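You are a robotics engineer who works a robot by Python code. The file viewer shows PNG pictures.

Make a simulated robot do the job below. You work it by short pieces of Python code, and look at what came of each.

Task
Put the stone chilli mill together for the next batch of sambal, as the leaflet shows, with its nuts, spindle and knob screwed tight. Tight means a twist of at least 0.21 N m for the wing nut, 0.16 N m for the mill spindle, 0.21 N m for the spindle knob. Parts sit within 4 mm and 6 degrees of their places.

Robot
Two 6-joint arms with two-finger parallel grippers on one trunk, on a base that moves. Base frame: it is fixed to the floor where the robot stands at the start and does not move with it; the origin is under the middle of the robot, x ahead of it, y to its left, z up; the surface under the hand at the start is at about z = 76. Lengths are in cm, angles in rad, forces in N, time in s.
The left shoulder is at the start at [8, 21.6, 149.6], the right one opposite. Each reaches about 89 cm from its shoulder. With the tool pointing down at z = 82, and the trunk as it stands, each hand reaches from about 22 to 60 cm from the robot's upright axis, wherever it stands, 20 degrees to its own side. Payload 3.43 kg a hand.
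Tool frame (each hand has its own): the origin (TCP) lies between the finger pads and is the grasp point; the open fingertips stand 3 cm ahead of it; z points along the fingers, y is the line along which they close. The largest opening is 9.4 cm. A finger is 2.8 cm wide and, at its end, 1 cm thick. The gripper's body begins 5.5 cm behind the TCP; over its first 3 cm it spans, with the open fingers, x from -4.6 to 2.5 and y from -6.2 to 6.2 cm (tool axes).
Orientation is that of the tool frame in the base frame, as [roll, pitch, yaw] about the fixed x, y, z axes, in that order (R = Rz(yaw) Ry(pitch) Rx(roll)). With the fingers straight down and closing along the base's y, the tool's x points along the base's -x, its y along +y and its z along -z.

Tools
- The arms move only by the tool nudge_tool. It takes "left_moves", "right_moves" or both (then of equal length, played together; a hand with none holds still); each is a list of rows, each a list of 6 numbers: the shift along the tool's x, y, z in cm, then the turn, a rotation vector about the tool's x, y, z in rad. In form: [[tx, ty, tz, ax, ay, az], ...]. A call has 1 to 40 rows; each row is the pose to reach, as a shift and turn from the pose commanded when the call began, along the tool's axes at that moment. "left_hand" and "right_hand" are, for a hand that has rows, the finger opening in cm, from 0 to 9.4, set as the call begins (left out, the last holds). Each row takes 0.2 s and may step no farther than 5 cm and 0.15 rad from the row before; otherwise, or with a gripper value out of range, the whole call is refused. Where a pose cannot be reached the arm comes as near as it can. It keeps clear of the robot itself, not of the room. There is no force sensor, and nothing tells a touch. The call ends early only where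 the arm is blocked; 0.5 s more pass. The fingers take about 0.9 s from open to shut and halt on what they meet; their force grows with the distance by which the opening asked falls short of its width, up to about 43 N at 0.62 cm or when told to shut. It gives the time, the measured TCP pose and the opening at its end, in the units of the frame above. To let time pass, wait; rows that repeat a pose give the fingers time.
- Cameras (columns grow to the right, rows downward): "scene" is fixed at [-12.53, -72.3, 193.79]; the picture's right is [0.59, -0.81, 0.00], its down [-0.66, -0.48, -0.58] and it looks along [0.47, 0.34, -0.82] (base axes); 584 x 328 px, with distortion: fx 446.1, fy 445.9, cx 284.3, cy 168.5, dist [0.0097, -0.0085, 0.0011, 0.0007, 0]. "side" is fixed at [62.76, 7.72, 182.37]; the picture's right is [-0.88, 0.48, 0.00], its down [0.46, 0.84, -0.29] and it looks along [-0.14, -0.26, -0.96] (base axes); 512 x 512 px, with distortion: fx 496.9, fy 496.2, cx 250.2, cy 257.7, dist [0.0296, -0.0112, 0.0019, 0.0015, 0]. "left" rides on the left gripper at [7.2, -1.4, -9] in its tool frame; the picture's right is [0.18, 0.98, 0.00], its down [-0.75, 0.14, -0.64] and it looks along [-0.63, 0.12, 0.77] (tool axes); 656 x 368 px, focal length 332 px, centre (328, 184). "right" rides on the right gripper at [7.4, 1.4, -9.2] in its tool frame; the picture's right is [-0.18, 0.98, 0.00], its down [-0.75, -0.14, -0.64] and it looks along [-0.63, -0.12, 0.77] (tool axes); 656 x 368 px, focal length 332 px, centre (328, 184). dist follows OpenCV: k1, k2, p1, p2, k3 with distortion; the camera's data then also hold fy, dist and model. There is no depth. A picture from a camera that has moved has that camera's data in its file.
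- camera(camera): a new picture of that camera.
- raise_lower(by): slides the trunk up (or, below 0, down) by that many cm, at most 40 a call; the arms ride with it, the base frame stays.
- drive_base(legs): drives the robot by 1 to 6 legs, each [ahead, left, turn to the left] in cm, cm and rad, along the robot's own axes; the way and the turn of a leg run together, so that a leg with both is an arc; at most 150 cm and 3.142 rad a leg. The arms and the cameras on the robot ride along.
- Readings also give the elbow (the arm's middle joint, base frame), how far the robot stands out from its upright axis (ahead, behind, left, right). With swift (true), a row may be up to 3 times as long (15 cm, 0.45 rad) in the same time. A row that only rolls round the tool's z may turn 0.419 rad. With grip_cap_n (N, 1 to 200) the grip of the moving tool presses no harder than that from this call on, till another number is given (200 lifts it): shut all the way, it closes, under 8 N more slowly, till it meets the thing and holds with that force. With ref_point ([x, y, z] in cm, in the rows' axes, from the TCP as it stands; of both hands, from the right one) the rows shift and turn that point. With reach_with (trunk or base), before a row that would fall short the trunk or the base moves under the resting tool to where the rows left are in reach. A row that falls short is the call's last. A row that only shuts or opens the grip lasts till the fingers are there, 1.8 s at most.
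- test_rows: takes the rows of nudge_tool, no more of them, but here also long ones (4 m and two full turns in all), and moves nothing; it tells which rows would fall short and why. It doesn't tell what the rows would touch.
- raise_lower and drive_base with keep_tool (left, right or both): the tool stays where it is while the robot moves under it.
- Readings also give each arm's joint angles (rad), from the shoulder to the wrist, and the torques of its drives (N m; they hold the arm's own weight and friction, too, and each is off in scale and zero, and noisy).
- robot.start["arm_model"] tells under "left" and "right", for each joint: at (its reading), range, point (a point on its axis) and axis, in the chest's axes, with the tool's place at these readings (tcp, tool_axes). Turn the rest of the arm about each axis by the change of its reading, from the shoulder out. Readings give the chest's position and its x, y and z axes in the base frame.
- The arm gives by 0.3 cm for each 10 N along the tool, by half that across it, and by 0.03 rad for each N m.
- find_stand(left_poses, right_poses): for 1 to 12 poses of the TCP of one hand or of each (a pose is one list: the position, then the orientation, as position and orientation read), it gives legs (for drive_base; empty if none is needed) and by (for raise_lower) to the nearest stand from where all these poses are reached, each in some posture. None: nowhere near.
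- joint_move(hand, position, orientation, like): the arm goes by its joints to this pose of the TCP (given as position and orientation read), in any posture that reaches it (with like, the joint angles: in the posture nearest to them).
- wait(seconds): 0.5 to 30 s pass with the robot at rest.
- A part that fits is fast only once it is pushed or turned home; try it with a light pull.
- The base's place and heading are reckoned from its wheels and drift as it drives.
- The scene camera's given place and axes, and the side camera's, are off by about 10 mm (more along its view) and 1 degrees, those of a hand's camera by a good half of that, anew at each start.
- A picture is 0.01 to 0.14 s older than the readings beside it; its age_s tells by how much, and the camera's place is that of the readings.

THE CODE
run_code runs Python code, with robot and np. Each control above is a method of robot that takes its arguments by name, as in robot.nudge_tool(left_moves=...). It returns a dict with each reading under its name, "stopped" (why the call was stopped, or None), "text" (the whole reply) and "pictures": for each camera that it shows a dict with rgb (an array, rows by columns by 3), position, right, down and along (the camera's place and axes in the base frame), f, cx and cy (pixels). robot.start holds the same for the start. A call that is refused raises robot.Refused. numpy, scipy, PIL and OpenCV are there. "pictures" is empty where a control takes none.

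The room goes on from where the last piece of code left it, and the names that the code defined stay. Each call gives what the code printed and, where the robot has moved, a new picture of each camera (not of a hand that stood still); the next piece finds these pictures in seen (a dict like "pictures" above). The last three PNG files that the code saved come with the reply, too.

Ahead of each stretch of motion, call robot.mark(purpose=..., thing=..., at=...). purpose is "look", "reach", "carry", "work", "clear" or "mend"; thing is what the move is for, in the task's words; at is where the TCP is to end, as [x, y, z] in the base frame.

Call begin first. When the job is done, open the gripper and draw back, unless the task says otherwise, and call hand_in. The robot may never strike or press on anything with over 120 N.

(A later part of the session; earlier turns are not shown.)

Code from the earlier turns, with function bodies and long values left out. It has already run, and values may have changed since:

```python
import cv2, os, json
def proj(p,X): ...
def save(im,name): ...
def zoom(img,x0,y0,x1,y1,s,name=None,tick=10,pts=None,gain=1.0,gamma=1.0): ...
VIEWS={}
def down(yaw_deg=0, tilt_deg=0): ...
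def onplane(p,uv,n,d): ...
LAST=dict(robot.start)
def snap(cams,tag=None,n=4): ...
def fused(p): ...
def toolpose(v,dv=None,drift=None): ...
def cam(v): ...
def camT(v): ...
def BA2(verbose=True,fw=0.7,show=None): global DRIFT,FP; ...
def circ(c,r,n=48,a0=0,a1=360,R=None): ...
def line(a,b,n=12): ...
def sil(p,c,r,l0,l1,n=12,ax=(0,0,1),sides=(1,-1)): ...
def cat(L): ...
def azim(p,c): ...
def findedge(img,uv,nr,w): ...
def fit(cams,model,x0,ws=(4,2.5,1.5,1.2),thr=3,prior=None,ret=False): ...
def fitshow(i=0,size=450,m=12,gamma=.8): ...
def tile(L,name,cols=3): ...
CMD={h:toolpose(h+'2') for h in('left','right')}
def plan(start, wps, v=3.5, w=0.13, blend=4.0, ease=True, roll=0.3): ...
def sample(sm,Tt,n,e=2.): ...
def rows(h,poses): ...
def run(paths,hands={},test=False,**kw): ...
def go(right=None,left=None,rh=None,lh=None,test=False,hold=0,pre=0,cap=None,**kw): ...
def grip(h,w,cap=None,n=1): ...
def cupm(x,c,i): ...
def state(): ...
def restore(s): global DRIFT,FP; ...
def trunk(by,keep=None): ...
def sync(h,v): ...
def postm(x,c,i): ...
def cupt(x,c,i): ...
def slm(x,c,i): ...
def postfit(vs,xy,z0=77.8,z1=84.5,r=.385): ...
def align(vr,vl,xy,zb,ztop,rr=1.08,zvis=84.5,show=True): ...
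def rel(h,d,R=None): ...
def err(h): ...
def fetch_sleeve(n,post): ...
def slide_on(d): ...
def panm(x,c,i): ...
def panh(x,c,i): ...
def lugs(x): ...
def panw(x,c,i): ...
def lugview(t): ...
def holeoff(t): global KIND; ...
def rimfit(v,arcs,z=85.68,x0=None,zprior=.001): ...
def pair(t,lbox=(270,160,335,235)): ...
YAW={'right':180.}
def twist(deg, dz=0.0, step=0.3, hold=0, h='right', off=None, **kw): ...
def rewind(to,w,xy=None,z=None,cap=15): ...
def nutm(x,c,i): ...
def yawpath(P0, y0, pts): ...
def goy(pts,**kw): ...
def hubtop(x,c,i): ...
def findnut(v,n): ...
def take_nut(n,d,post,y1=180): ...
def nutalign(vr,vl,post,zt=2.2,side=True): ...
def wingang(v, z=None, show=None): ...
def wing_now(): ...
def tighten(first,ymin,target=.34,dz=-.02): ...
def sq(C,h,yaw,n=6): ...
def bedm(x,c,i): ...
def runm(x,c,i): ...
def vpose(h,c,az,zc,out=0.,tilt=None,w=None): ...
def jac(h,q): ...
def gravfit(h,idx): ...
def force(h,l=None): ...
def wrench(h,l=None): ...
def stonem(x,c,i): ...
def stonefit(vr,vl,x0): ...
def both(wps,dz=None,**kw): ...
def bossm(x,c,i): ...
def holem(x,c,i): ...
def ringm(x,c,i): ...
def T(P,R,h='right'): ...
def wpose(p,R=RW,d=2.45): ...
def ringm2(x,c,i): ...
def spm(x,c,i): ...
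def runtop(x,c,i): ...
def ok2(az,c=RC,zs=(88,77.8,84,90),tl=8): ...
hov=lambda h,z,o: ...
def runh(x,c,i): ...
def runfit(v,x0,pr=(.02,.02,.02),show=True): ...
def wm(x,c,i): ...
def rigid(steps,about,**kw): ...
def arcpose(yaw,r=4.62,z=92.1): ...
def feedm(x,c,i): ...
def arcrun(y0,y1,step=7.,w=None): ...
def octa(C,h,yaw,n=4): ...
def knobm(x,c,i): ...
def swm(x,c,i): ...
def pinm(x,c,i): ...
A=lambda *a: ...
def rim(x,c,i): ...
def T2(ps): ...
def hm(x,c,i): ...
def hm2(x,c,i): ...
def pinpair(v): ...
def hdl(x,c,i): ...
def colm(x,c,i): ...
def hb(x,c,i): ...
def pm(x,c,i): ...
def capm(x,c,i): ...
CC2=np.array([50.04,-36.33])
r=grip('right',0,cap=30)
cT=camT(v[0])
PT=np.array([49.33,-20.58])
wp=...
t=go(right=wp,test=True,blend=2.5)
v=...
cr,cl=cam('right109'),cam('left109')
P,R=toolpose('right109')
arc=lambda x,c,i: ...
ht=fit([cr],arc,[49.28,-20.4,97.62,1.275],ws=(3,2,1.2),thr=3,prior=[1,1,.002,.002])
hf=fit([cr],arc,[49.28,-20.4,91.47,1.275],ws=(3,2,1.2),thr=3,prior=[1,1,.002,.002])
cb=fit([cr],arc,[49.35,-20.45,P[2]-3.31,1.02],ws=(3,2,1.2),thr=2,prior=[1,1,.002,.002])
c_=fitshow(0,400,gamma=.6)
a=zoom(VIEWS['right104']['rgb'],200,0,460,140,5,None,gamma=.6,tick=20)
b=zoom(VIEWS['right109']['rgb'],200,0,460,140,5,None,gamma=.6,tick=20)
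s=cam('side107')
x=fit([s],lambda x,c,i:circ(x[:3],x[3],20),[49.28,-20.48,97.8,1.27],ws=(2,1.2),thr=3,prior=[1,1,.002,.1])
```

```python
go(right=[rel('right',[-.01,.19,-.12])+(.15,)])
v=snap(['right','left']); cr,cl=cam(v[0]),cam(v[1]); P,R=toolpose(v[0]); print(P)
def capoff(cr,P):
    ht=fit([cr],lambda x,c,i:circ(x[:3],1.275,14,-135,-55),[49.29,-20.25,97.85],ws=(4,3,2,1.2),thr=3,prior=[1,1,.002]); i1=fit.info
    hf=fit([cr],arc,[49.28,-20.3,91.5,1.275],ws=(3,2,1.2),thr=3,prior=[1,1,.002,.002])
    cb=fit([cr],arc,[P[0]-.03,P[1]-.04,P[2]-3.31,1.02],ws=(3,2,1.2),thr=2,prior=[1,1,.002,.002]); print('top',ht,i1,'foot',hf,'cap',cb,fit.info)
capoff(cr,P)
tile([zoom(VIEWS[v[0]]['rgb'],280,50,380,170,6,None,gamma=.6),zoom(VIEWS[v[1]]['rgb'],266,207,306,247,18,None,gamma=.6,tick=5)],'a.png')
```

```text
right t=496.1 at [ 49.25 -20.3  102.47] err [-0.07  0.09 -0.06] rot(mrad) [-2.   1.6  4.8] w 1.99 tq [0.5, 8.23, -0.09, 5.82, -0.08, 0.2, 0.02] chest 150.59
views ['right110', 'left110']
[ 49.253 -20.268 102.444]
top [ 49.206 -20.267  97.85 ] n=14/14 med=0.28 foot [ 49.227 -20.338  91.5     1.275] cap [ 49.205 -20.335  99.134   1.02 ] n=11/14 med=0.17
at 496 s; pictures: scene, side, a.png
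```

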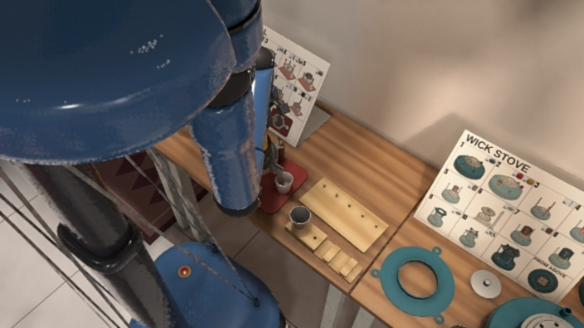

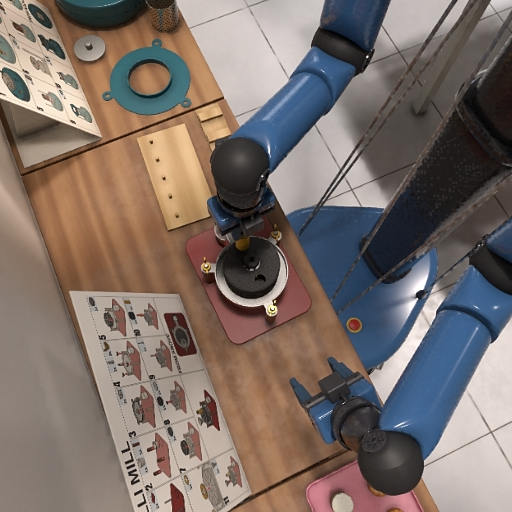

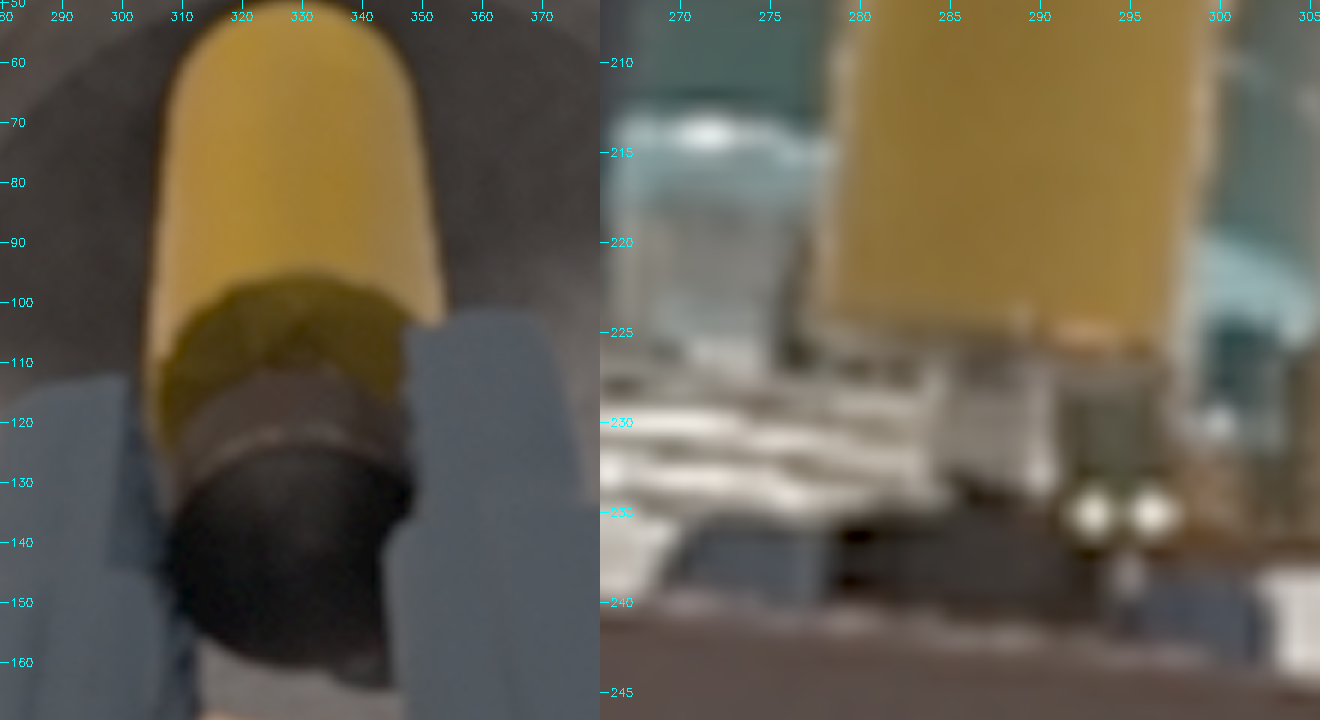

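```python
robot.mark(purpose='work',thing='cap',at=[49.25,-20.35,101.3])
go(right=[rel('right',[0,.01,-.95])+(.22,)]); print(force('right'))
def cappair():
    v=snap(['right','left']); tile([zoom(VIEWS[v[0]]['rgb'],280,50,380,170,6,None,gamma=.6),zoom(VIEWS[v[1]]['rgb'],266,207,306,247,18,None,gamma=.6,tick=5)],'a.png'); return v
v=cappair()
```

```text
right t=497.9 at [ 49.29 -20.11 101.54] err [-0.03  0.27 -0.04] rot(mrad) [-2.   1.6  4.8] w 1.99 tq [0.48, 8.07, 0.06, 5.91, -0.1, 0.07, 0.07] chest 150.59
[ 0.019 -0.077  0.028]
views ['right111', 'left111']
at 498 s; pictures: scene, right, side, a.png
```

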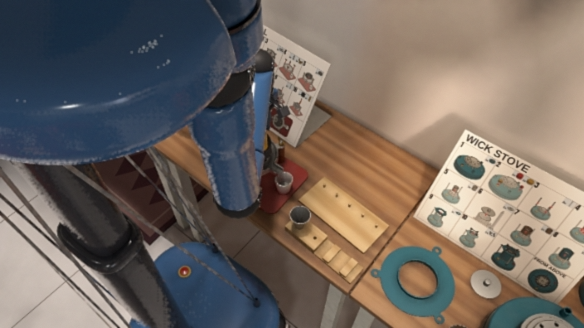

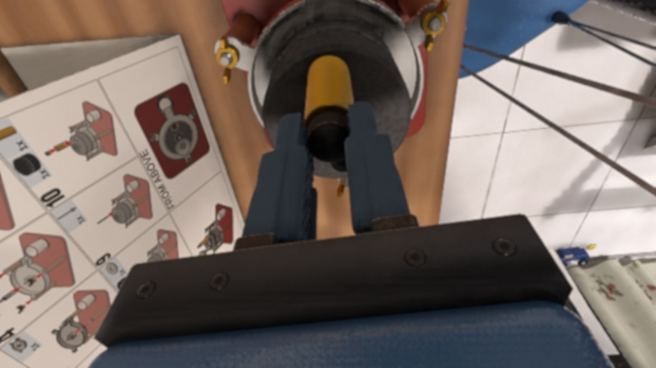

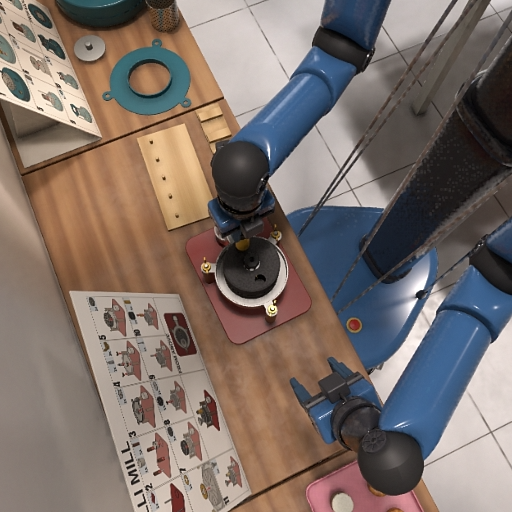

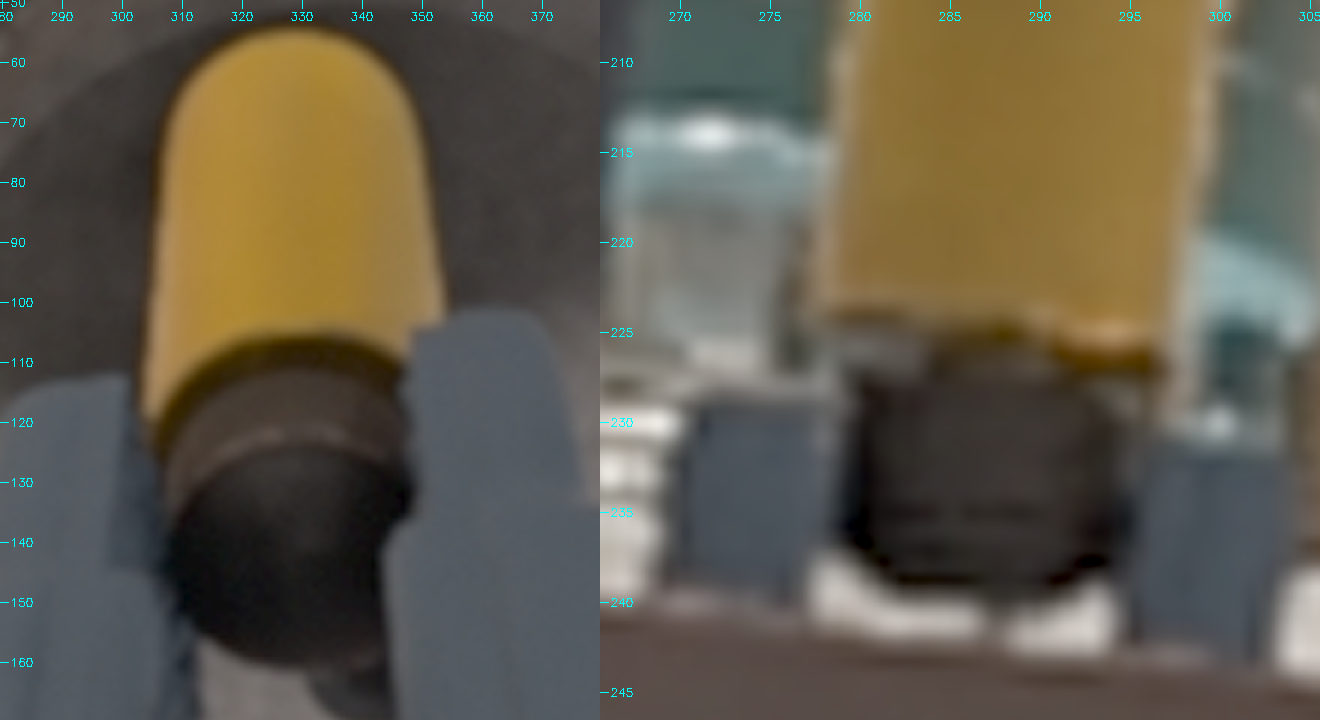

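```python
go(right=[rel('right',[0,0,-.7])+(.25,)]); print(force('right'))
v=cappair()
```

```text
right t=498.9 at [ 49.24 -20.13 101.23] err [-0.08  0.25  0.35] rot(mrad) [-3.  -0.6  3.8] w 1.99 tq [0.01, 5.15, -0.24, 2.78, 0.1, 0.45, -0.04] chest 150.63
[  0.948   1.494 -11.036]
views ['right112', 'left112']
at 499 s; pictures: scene, right, side, a.png
```

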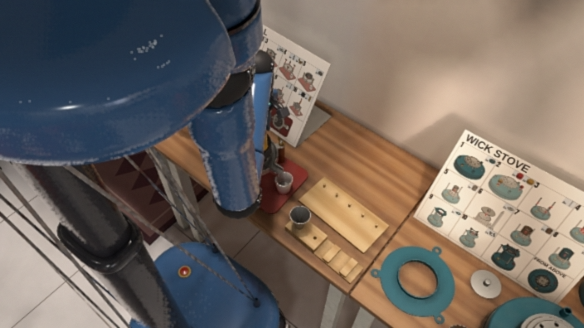

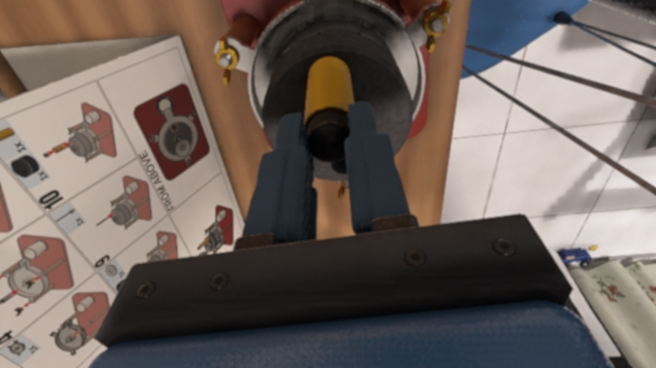

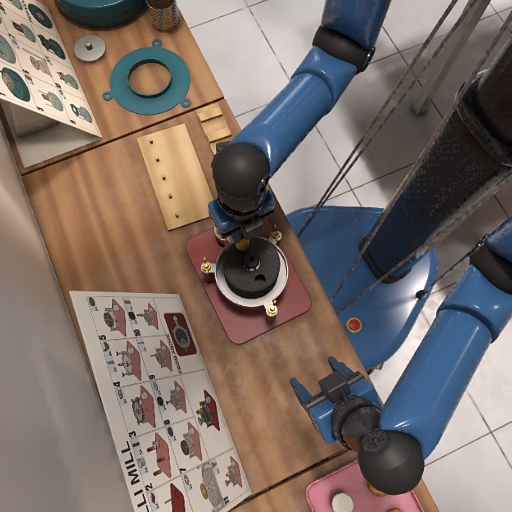

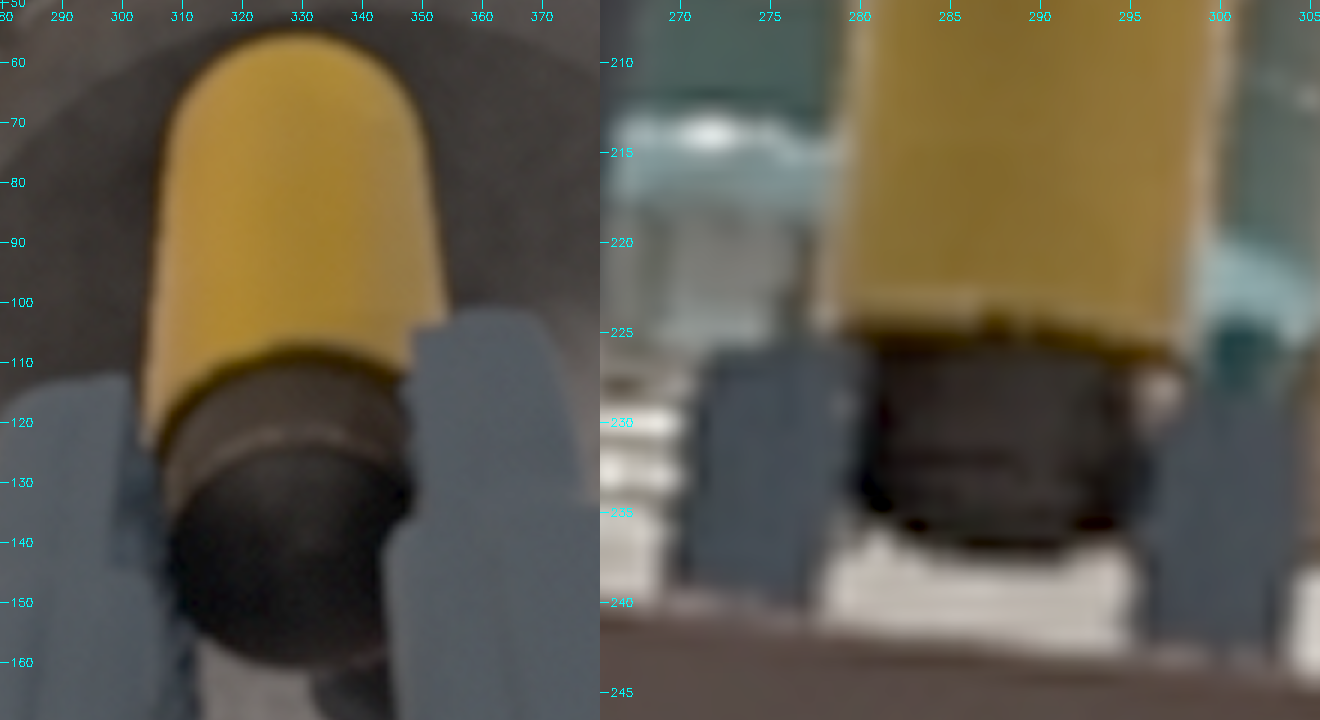

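```python
go(right=[rel('right',[0,0,-.38])+(.25,)]); print(force('right'))
v=snap(['right','left'])
z=LAST['right_position'][2]
go(right=[(np.r_[CMD['right'][0][:2],z+.28],CMD['right'][1],.5)]); print(force('right'))
v2=snap(['right','left'])
save(np.vstack([np.hstack([zoom(VIEWS[k]['rgb'],295,95,365,165,6,None,gamma=.5,tick=5) for k in('right112',v[0],v2[0])]),np.hstack([zoom(VIEWS[k]['rgb'],270,210,305,245,12,None,gamma=.6,tick=5) for k in('left112',v[1],v2[1])])]),'a.png')
```

```text
right t=500.0 at [ 49.29 -20.35 101.13] err [-0.03  0.03  0.63] rot(mrad) [-2.  -5.6  3.8] w 1.99 tq [-0.22, 1.93, 0.72, 0.73, 0.32, 0.56, 0.04] chest 150.67
[  0.726   2.467 -18.646]
views ['right113', 'left113']
right t=500.9 at [ 49.33 -20.33 101.34] err [ 0.01  0.05 -0.07] rot(mrad) [-1.  -1.6  6.8] w 1.99 tq [1.06, 6.21, 0.38, 5.98, 0.01, -0.34, -0.05] chest 150.58
[-1.887 -0.713  0.306]
views ['right114', 'left114']
at 501 s; pictures: scene, side, a.png
```

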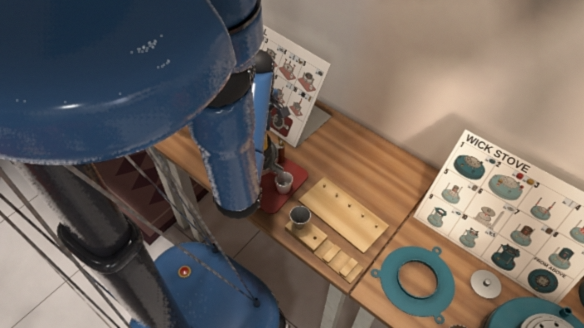

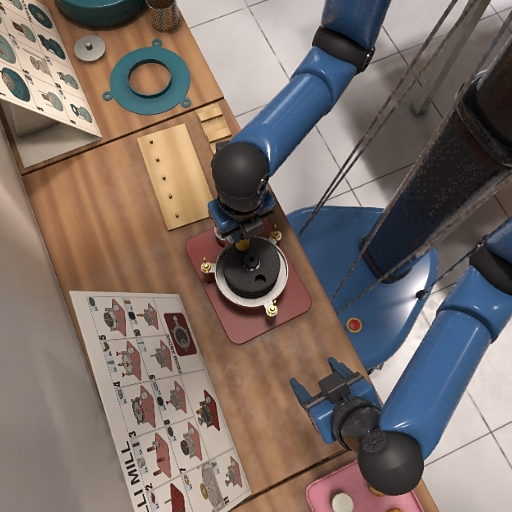

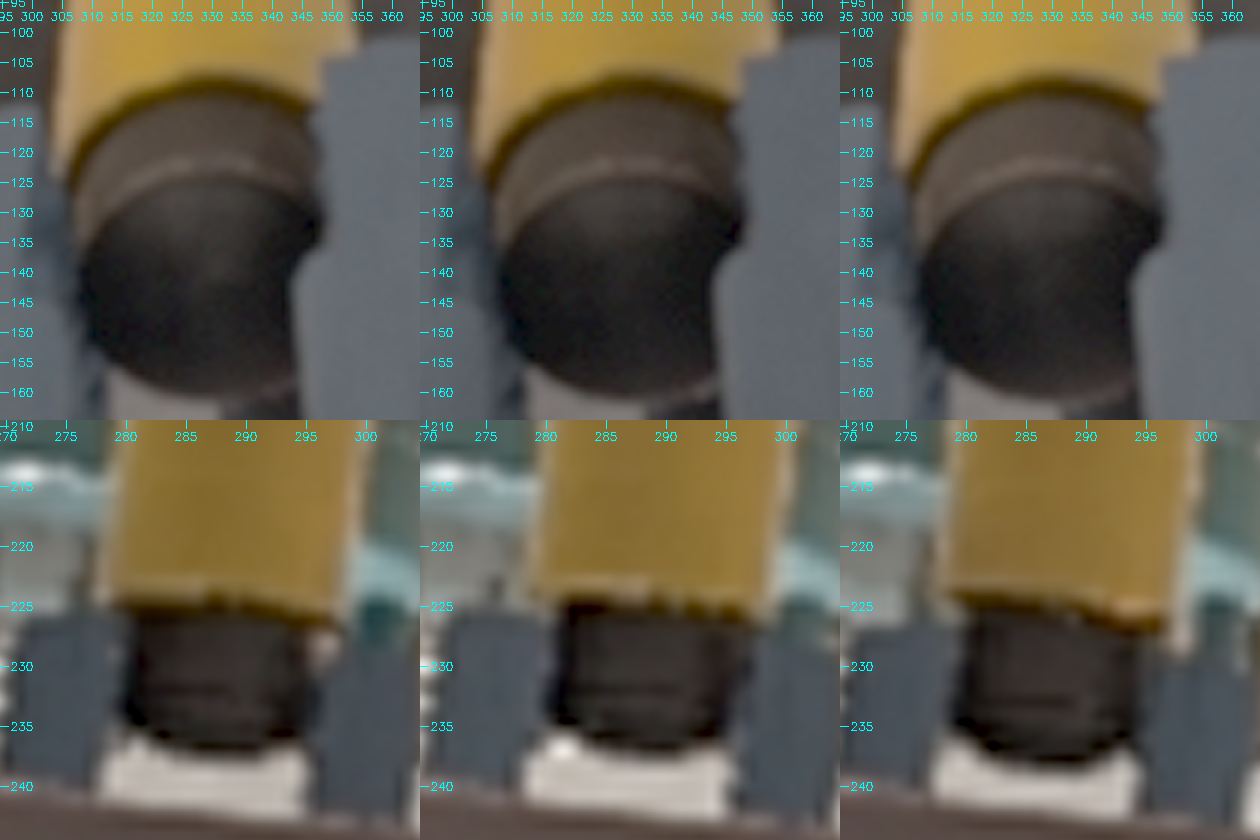

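```python
go(right=[rel('right',[0,0,.2])+(.3,)]); print(force('right'))
v3=snap(['right','left'])
save(np.vstack([np.hstack([zoom(VIEWS[k]['rgb'],295,95,365,165,6,None,gamma=.5,tick=5) for k in(v[0],v2[0],v3[0])]),np.hstack([zoom(VIEWS[k]['rgb'],270,210,305,245,12,None,gamma=.6,tick=5) for k in(v[1],v2[1],v3[1])])]),'a.png')
L=[]
for k in ['right62','right63','right86','right88','right107','scene87','side107']:
    c=cam(k); p=A(40.6,-39.7,82); uv=proj(c,p)[0]; d=p-c['position']
    r=int(5.5*c['f']/(d@np.array(c['along']))); im=zoom(c['rgb'],int(uv[0])-r,int(uv[1])-r,int(uv[0])+r,int(uv[1])+r,380/(2*r),None,gamma=.7,tick=20); im=cv2.resize(im,(380,380)); cv2.putText(im,k,(5,370),0,.6,(255,255,0),2); L.append(im)
L.append(cv2.resize(zoom(VIEWS['left93']['rgb'],520,0,640,120,3,None,gamma=.7),(380,380)))
tile(L,'b.png',4)
```

```text
right t=501.5 at [ 49.32 -20.28 101.38] err [ 0.    0.1  -0.23] rot(mrad) [-3.   0.6  4.8] w 1.99 tq [-0.41, 9.1, 0.54, 6.76, -0.06, -0.33, 0.01] chest 150.58
[-1.495 -0.586  4.101]
views ['right115', 'left115']
at 501 s; pictures: scene, side, a.png, b.png
```

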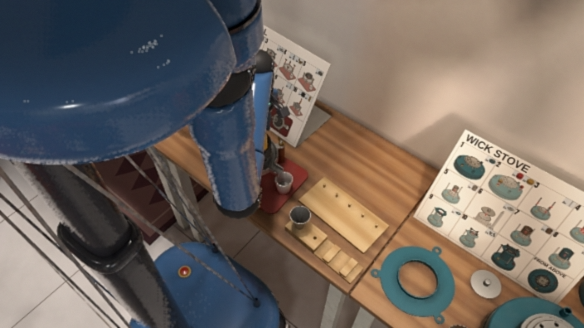

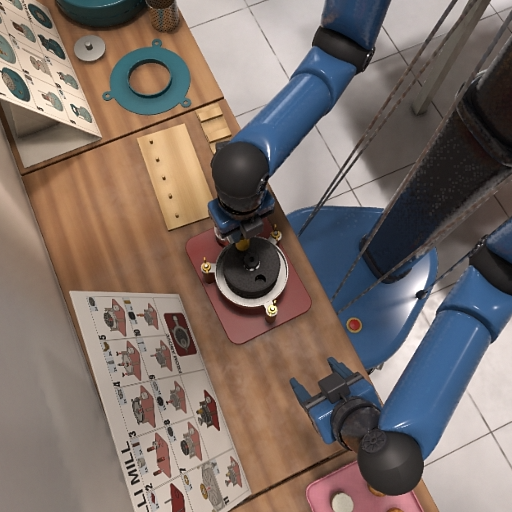

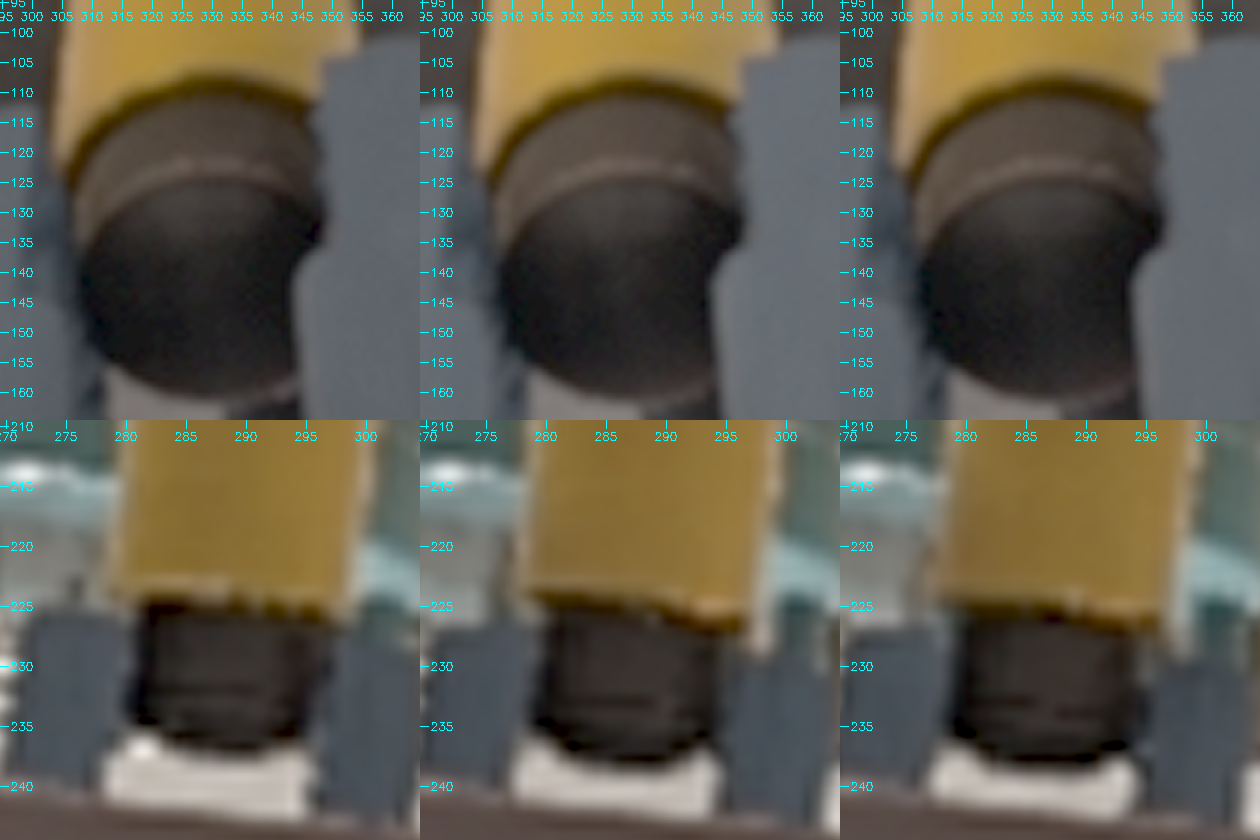

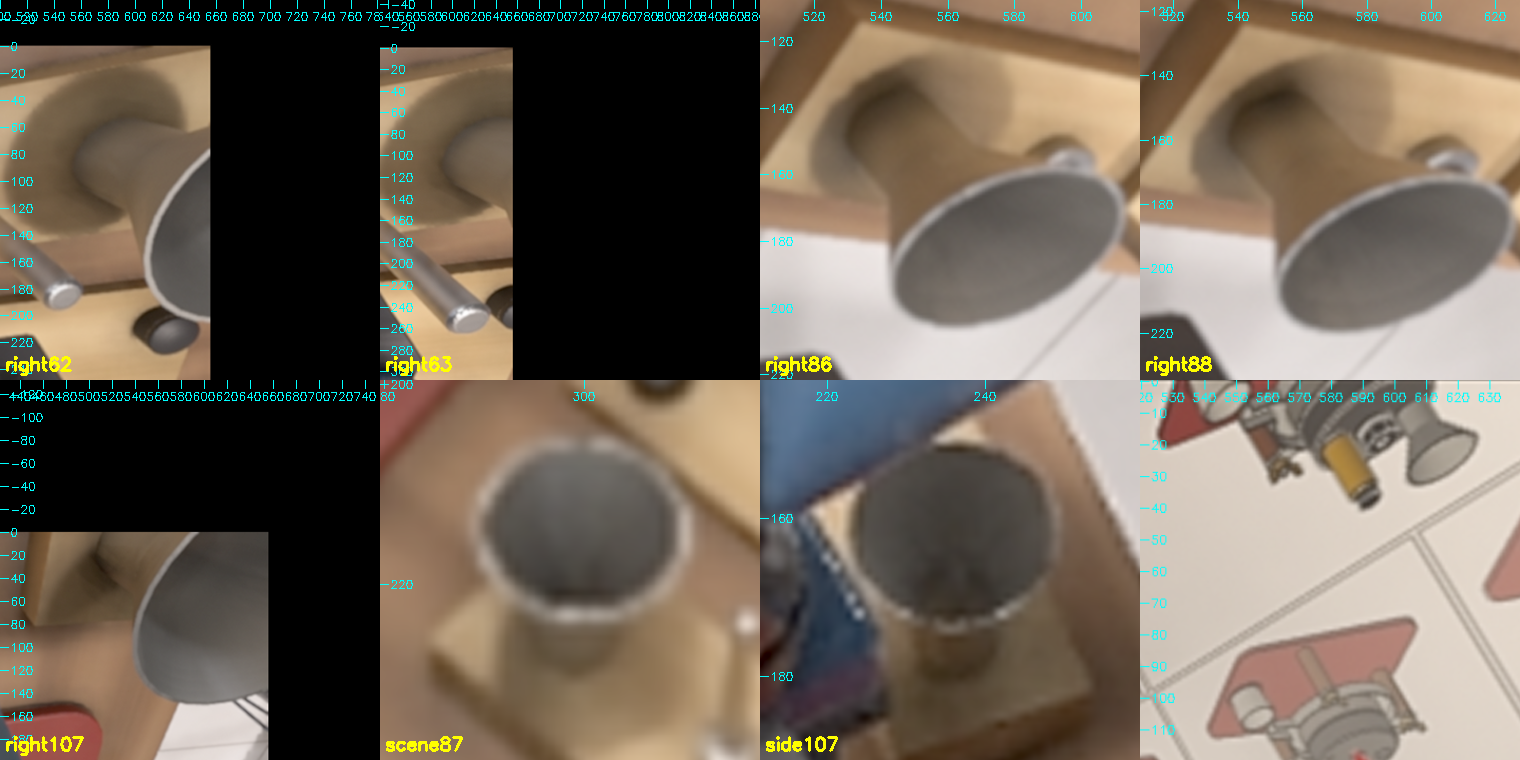

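```python
HP=np.array([40.68,-39.72])
wp=[((49.2,-25.5,101.6),down(90),2.4),((43,-36.5,96.),down(30)),((*HP,91.5),down(0)),((*HP,88.6),down(0),2.)]
FH=np.array([49.5,-12.95])
t=go(right=wp+[((*HP,86.),down(0)),((*HP,89.5),down(0)),((42,-29,100),down(0)),((44,-15.5,102.3),down(0)),((*FH,102),down(0)),((*FH,98),down(0))],test=True,blend=2.5,w=.145)
if 'every row' in t['text']:
    robot.mark(purpose='clear',thing='cap',at=[49.2,-25.5,101.6])
    grip('right',7.2,cap=200)
    robot.mark(purpose='reach',thing='hopper',at=[40.65,-39.7,86.0])
    go(right=wp,blend=2.5,w=.145); YAW['right']=0
    v=snap(['right','left','side'])
    x=fit([cam(v[0])],rim,[40.62,-39.68,84.73,2.85],ws=(4,2,1.2),thr=3,prior=[1,1,.01,.2]); print(x,fit.info,toolpose(v[0])[0])
    tile([fitshow(0,700,m=40,gamma=.7),cv2.resize(zoom(VIEWS[v[1]]['rgb'],245,130,365,250,6,None,gamma=.7),(700,700))],'a.png')
```

```text
30 rows: every row is in reach
right t=502.4 at [ 49.18 -20.36 101.66] err [-0.14  0.02  0.05] rot(mrad) [-3.  -1.6  4.8] w 7.12 tq [0.63, 8.07, 0.06, 5.84, -0.06, 0.08, 0.03] chest 150.6
right t=506.3 at [ 40.55 -39.6   88.75] err [-0.13  0.12  0.15] rot(mrad) [-1.6  4.   3.6] w 7.12 tq [0.53, 0.34, 0.16, 6.0, -0.1, 0.13, -0.02] chest 150.6
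views ['right116', 'left116', 'side116']
[ 40.495 -39.737  84.73    2.745] n=29/32 med=0.14 [ 40.582 -39.62   88.77 ]
at 506 s; pictures: scene, right, side, a.png
```

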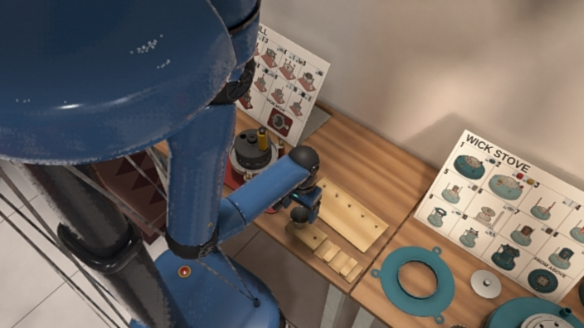

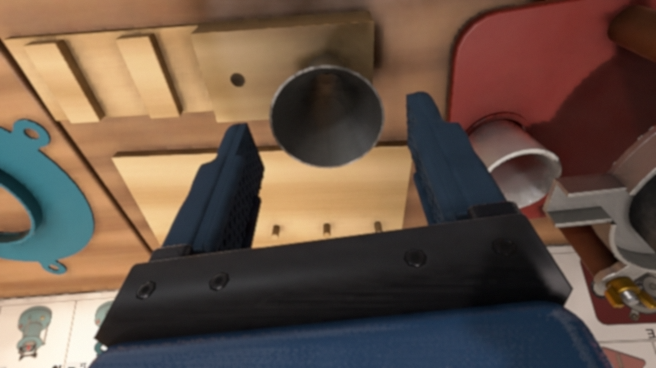

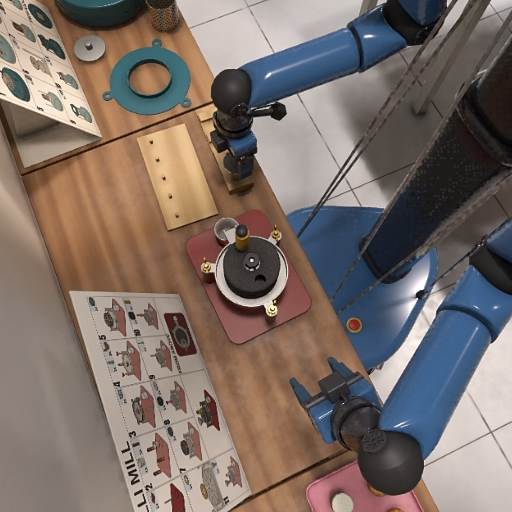

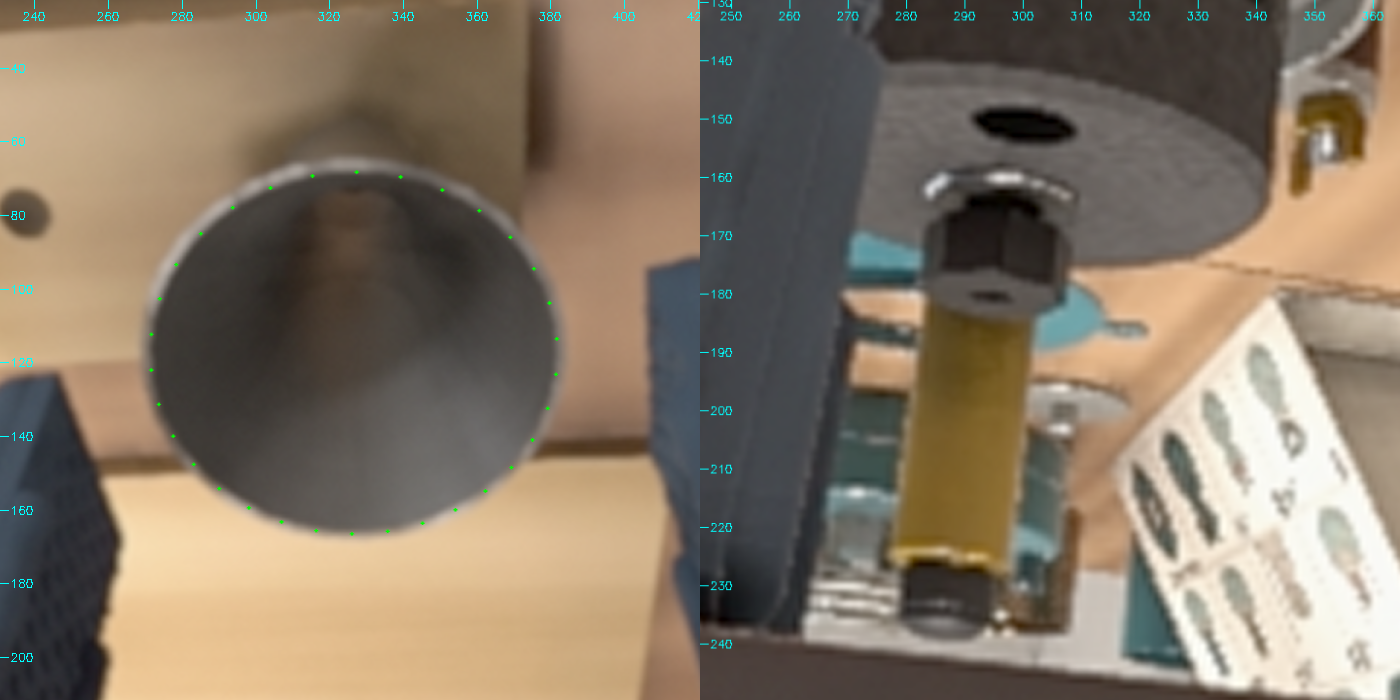

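```python
HP=np.array([40.62,-39.82])
go(right=[((*HP,86.0),down(0),1.1)])
r=grip('right',0,cap=20)
v=snap(['right']); cT=camT(v[0]); save(zoom(VIEWS[v[0]]['rgb'],240,50,420,240,3.5,None,gamma=.7),'b.png')
FH=np.array([49.53,-12.92])
wp=[((*HP,89.6),down(0),1.2),((41.8,-31,99.5),down(0)),((42.5,-17.5,102.4),down(0)),((46,-13.2,102.4),down(0)),((*FH,102.2),down(0),1.8),((*FH,101.3),down(0),.6)]
t=go(right=wp,test=True,blend=2.5,v=3.)
if 'every row' in t['text'] and 5.3<r['right_gripper_width']<6.1:
    robot.mark(purpose='carry',thing='hopper',at=[49.45,-12.95,98.1])
    go(right=wp,blend=2.5,v=3.)
    v=snap(['right','left','scene'])
    tile([zoom(VIEWS[v[0]]['rgb'],250,20,410,220,3.6,None,gamma=.6),zoom(VIEWS[v[1]]['rgb'],255,135,345,245,720/110,None,gamma=.6)[:720]],'a.png')
```

```text
right t=507.6 at [ 40.49 -39.76  86.09] err [-0.13  0.06  0.09] rot(mrad) [0.6 4.  7.6] w 7.12 tq [0.02, 1.1, 0.15, 6.1, -0.05, 0.07, 0.07] chest 150.6
right t=509.0 at [ 40.57 -39.89  85.98] err [-0.05 -0.07 -0.02] rot(mrad) [-0.6  1.   5.6] w 5.63 tq [0.89, 0.8, 0.24, 6.21, -0.08, 0.14, 0.01] chest 150.6
views ['right117']
20 rows: every row is in reach
right t=513.5 at [ 49.5  -12.74 101.16] err [-0.03  0.18 -0.14] rot(mrad) [-4.6  3.   3.6] w 5.63 tq [0.69, 10.65, -0.1, 5.72, -0.01, 0.11, 0.03] chest 150.6
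views ['right118', 'left118', 'scene118']
at 513 s; pictures: scene, right, side, b.png, a.png
```

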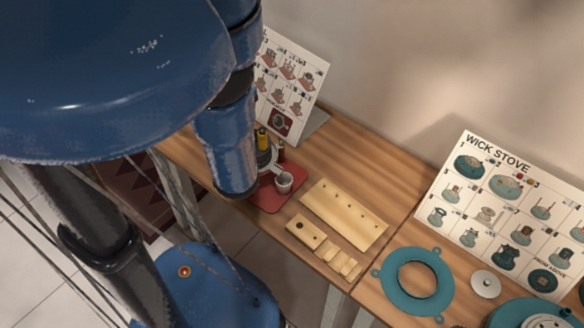

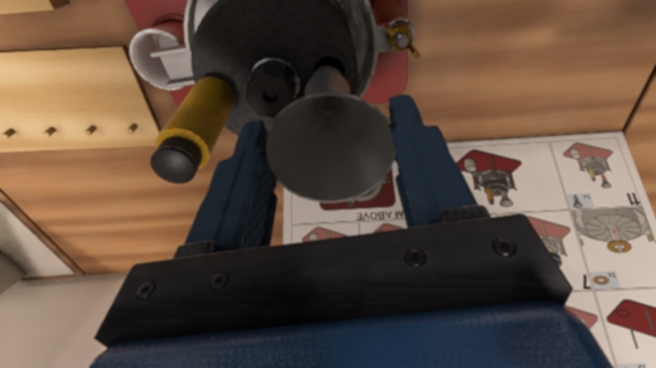

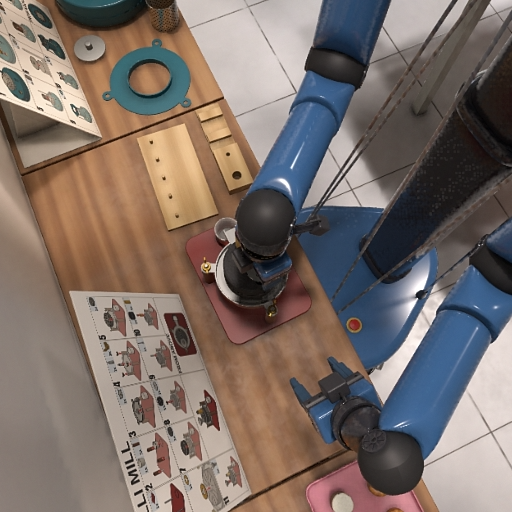

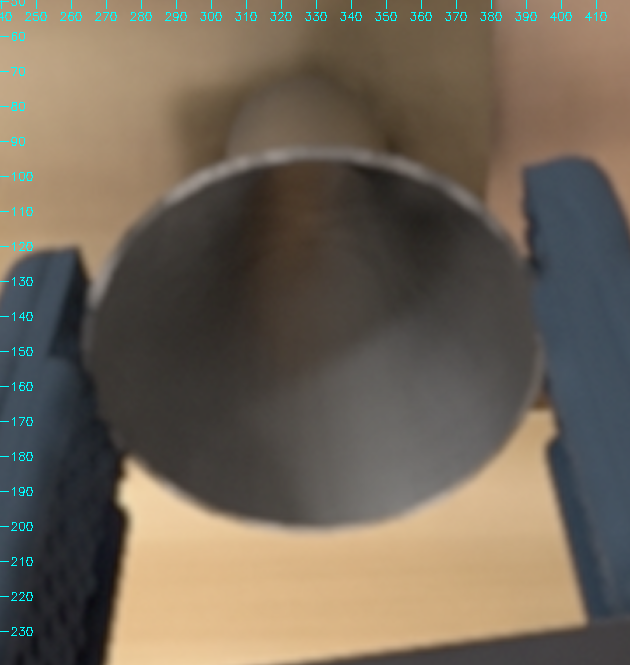

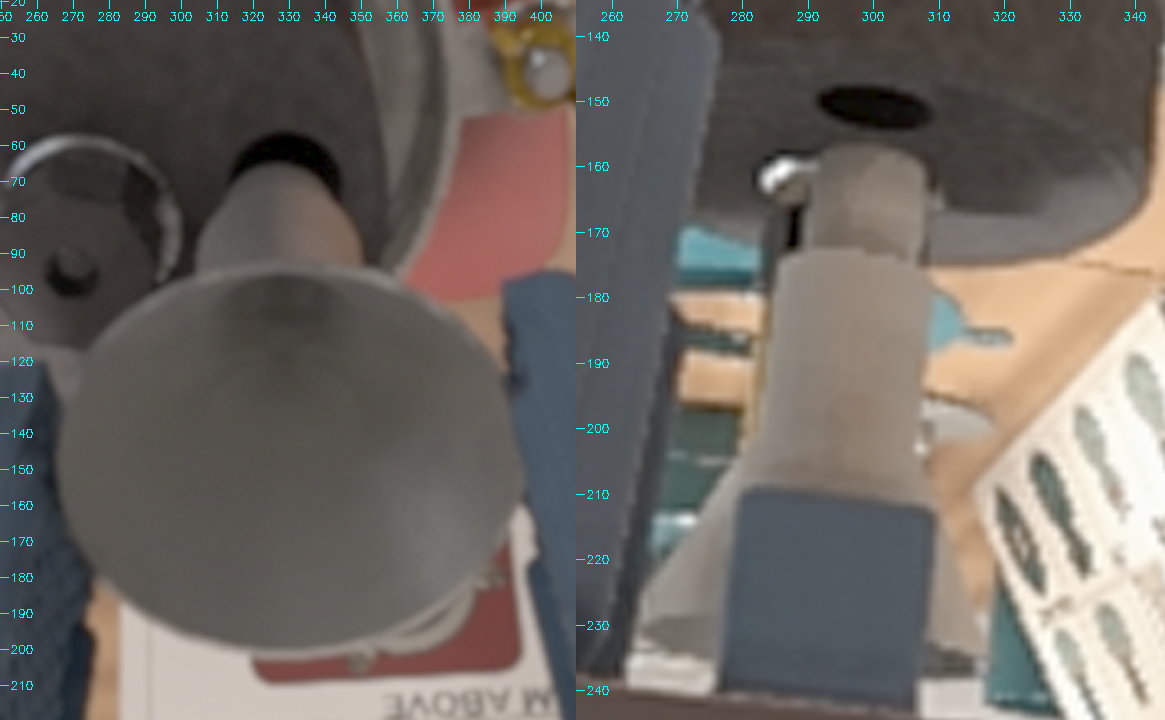

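```python
def hopfit(vr,vl,dz=0,show=True):
    cr,cl=cam(vr),cam(vl); P,R=toolpose(vr); print('tool',P)
    nk=fit([cl],lambda x,c,i:sil(c,[x[0],x[1],0],x[2],94.0+dz,96.3+dz,8),[49.5,P[1],1.25],ws=(3,2,1.2),thr=3,prior=[1,.002,.2]); print('neck left',nk,fit.info)
    st=fit([cl],lambda x,c,i:cat([sil(c,[x[0],x[1],0],x[2],x[3]+.3,x[3]+1.4,6),circ([x[0],x[1],x[3]],x[2]-.05,8,40,140)]),[49.5,P[1],.95,91.7+dz],ws=(3,2,1.2),thr=3,prior=[1,.002,.2,.5]); print('stem left',st,fit.info); a=fitshow(0,400,gamma=.6,m=14)
    sr=fit([cr],lambda x,c,i:circ(x[:3],x[3],12,azim(c,x[:3])-55,azim(c,x[:3])+55),[49.5,P[1],st[3],st[2]-.05],ws=(3,2,1.2),thr=3,prior=[1,1,.002,.002]); print('stem right',sr,fit.info); b=fitshow(0,400,gamma=.6,m=14)
    hr=fit([cr],lambda x,c,i:circ(x[:3],x[3],12,azim(c,x[:3])-70,azim(c,x[:3])+70),[49.45,-12.9,90.65,1.01],ws=(3,2,1.2),thr=2,prior=[1,1,.002,.002]); print('hole right',hr,fit.info); c_=fitshow(0,400,gamma=.6,m=14)
    print('shoulder z',onplane(cl,[(297.3,172.6)],(0,1,0),P[1]+1.25))
    if show: tile([a,b,c_],'a.png')
hopfit('right118','left118')
print('hole left',fit([cam('left118')],hm,[49.45,-12.9,90.65,1.01],ws=(3,2,1.2),thr=2,prior=[1,.002,.3,.1]))
```

```text
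tool [ 49.478 -12.73  101.12 ]
neck left [ 49.396 -12.73    1.377] n=16/16 med=0.17
stem left [ 49.498 -12.73    0.952  91.761] n=20/20 med=0.15
stem right [ 49.393 -12.87   91.761   0.902] n=12/12 med=0.17
hole right [ 49.372 -12.735  90.65    1.01 ] n=12/12 med=0.07
shoulder z [ 49.379 -11.48   93.644]
hole left [ 49.456 -12.9    90.656   0.982]
at 513 s; pictures: a.png
```

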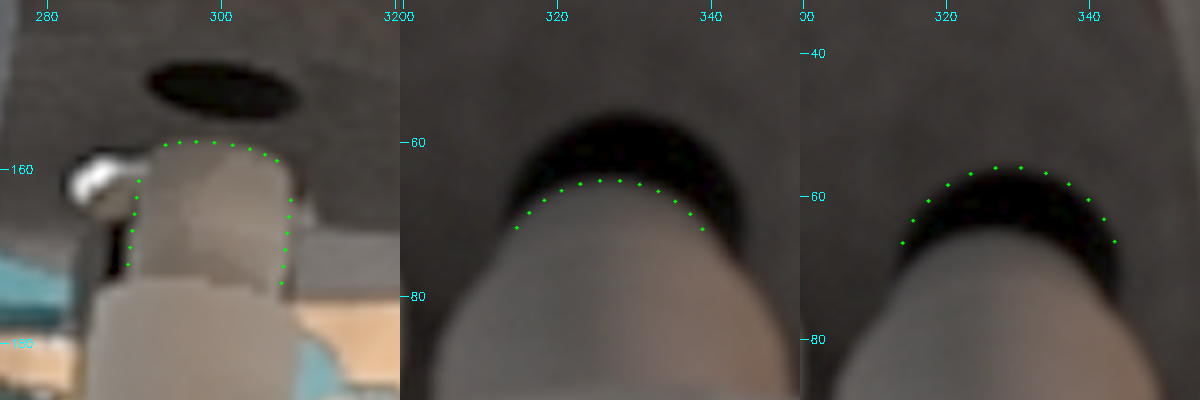

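```python
robot.mark(purpose='work',thing='hopper',at=[49.45,-12.8,98.15])
go(right=[rel('right',[-.03,.12,-.7])+(.35,),rel('right',[-.03,.12,-1.9])+(.28,)],blend=.1); print(force('right'))
def hoppair():
    v=snap(['right','left']); tile([zoom(VIEWS[v[0]]['rgb'],280,45,380,145,7,None,gamma=.6),zoom(VIEWS[v[1]]['rgb'],265,130,335,200,10,None,gamma=.6)],'a.png'); return v
v=hoppair()
```

```text
right t=515.5 at [ 49.36 -12.81  99.16] err [-0.14 -0.01 -0.24] rot(mrad) [-4.6  3.   3.6] w 5.63 tq [0.26, 10.39, 0.1, 6.27, -0.06, 0.09, -0.01] chest 150.6
[ 0.086 -0.002  0.692]
views ['right119', 'left119']
at 516 s; pictures: scene, right, side, a.png
```

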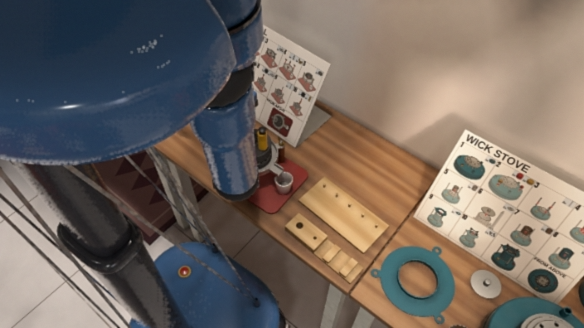

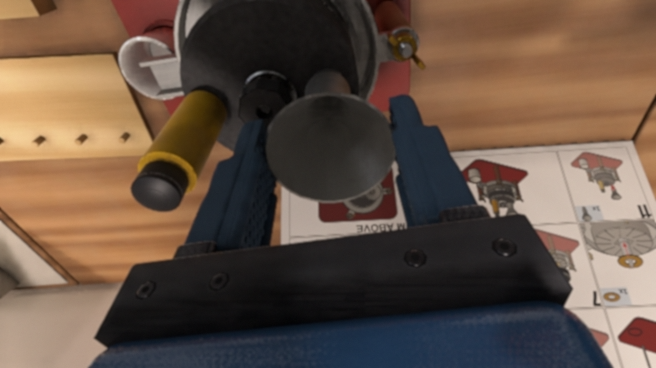

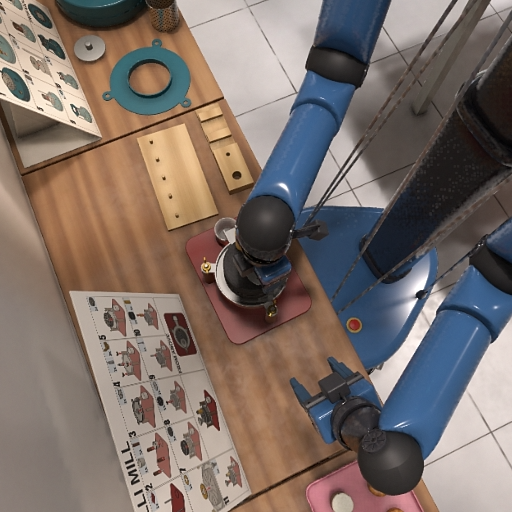

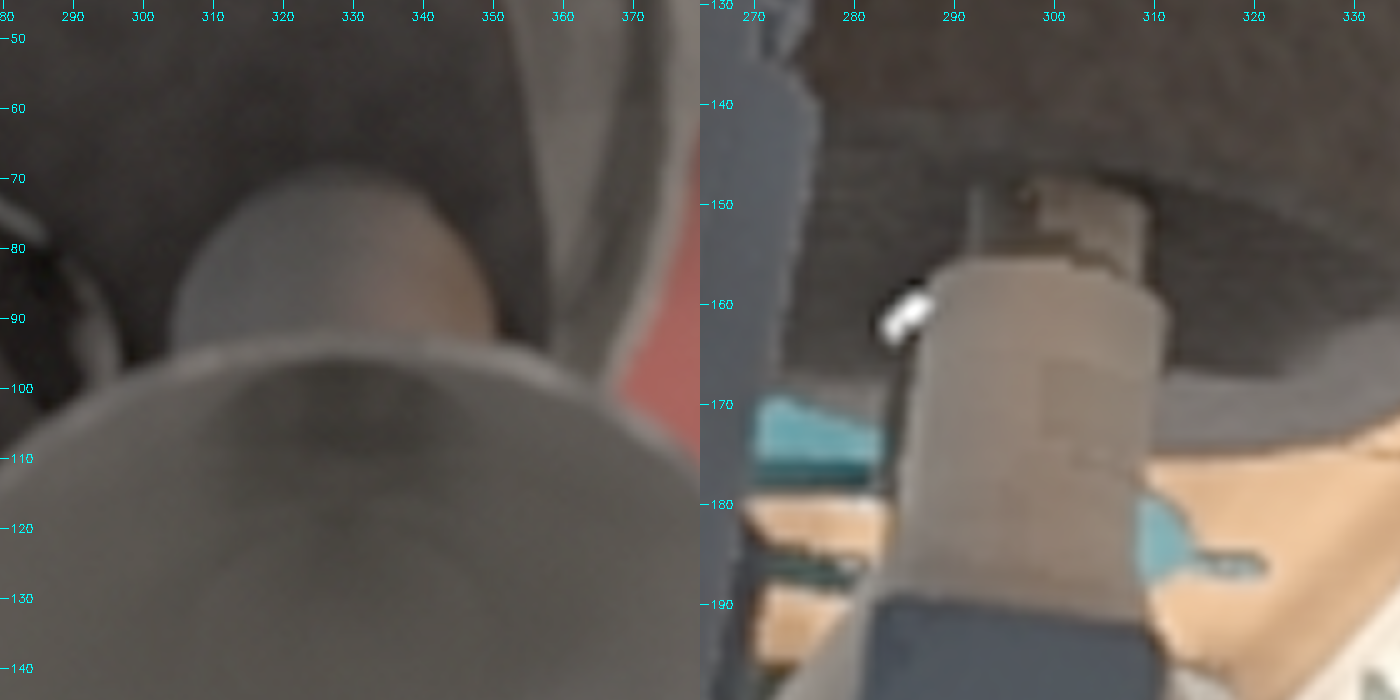

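```python
go(right=[rel('right',[0,0,-1.5])+(.3,)]); print(force('right'))
v=hoppair()
```

```text
right t=517.1 at [ 49.46 -12.67  98.22] err [-0.04  0.13  0.32] rot(mrad) [-0.6 -3.   3.6] w 5.63 tq [-0.61, 7.03, 0.31, 3.72, -0.04, -0.06, 0.15] chest 150.64
[-0.545 -0.268 -7.064]
views ['right120', 'left120']
at 517 s; pictures: scene, right, side, a.png
```

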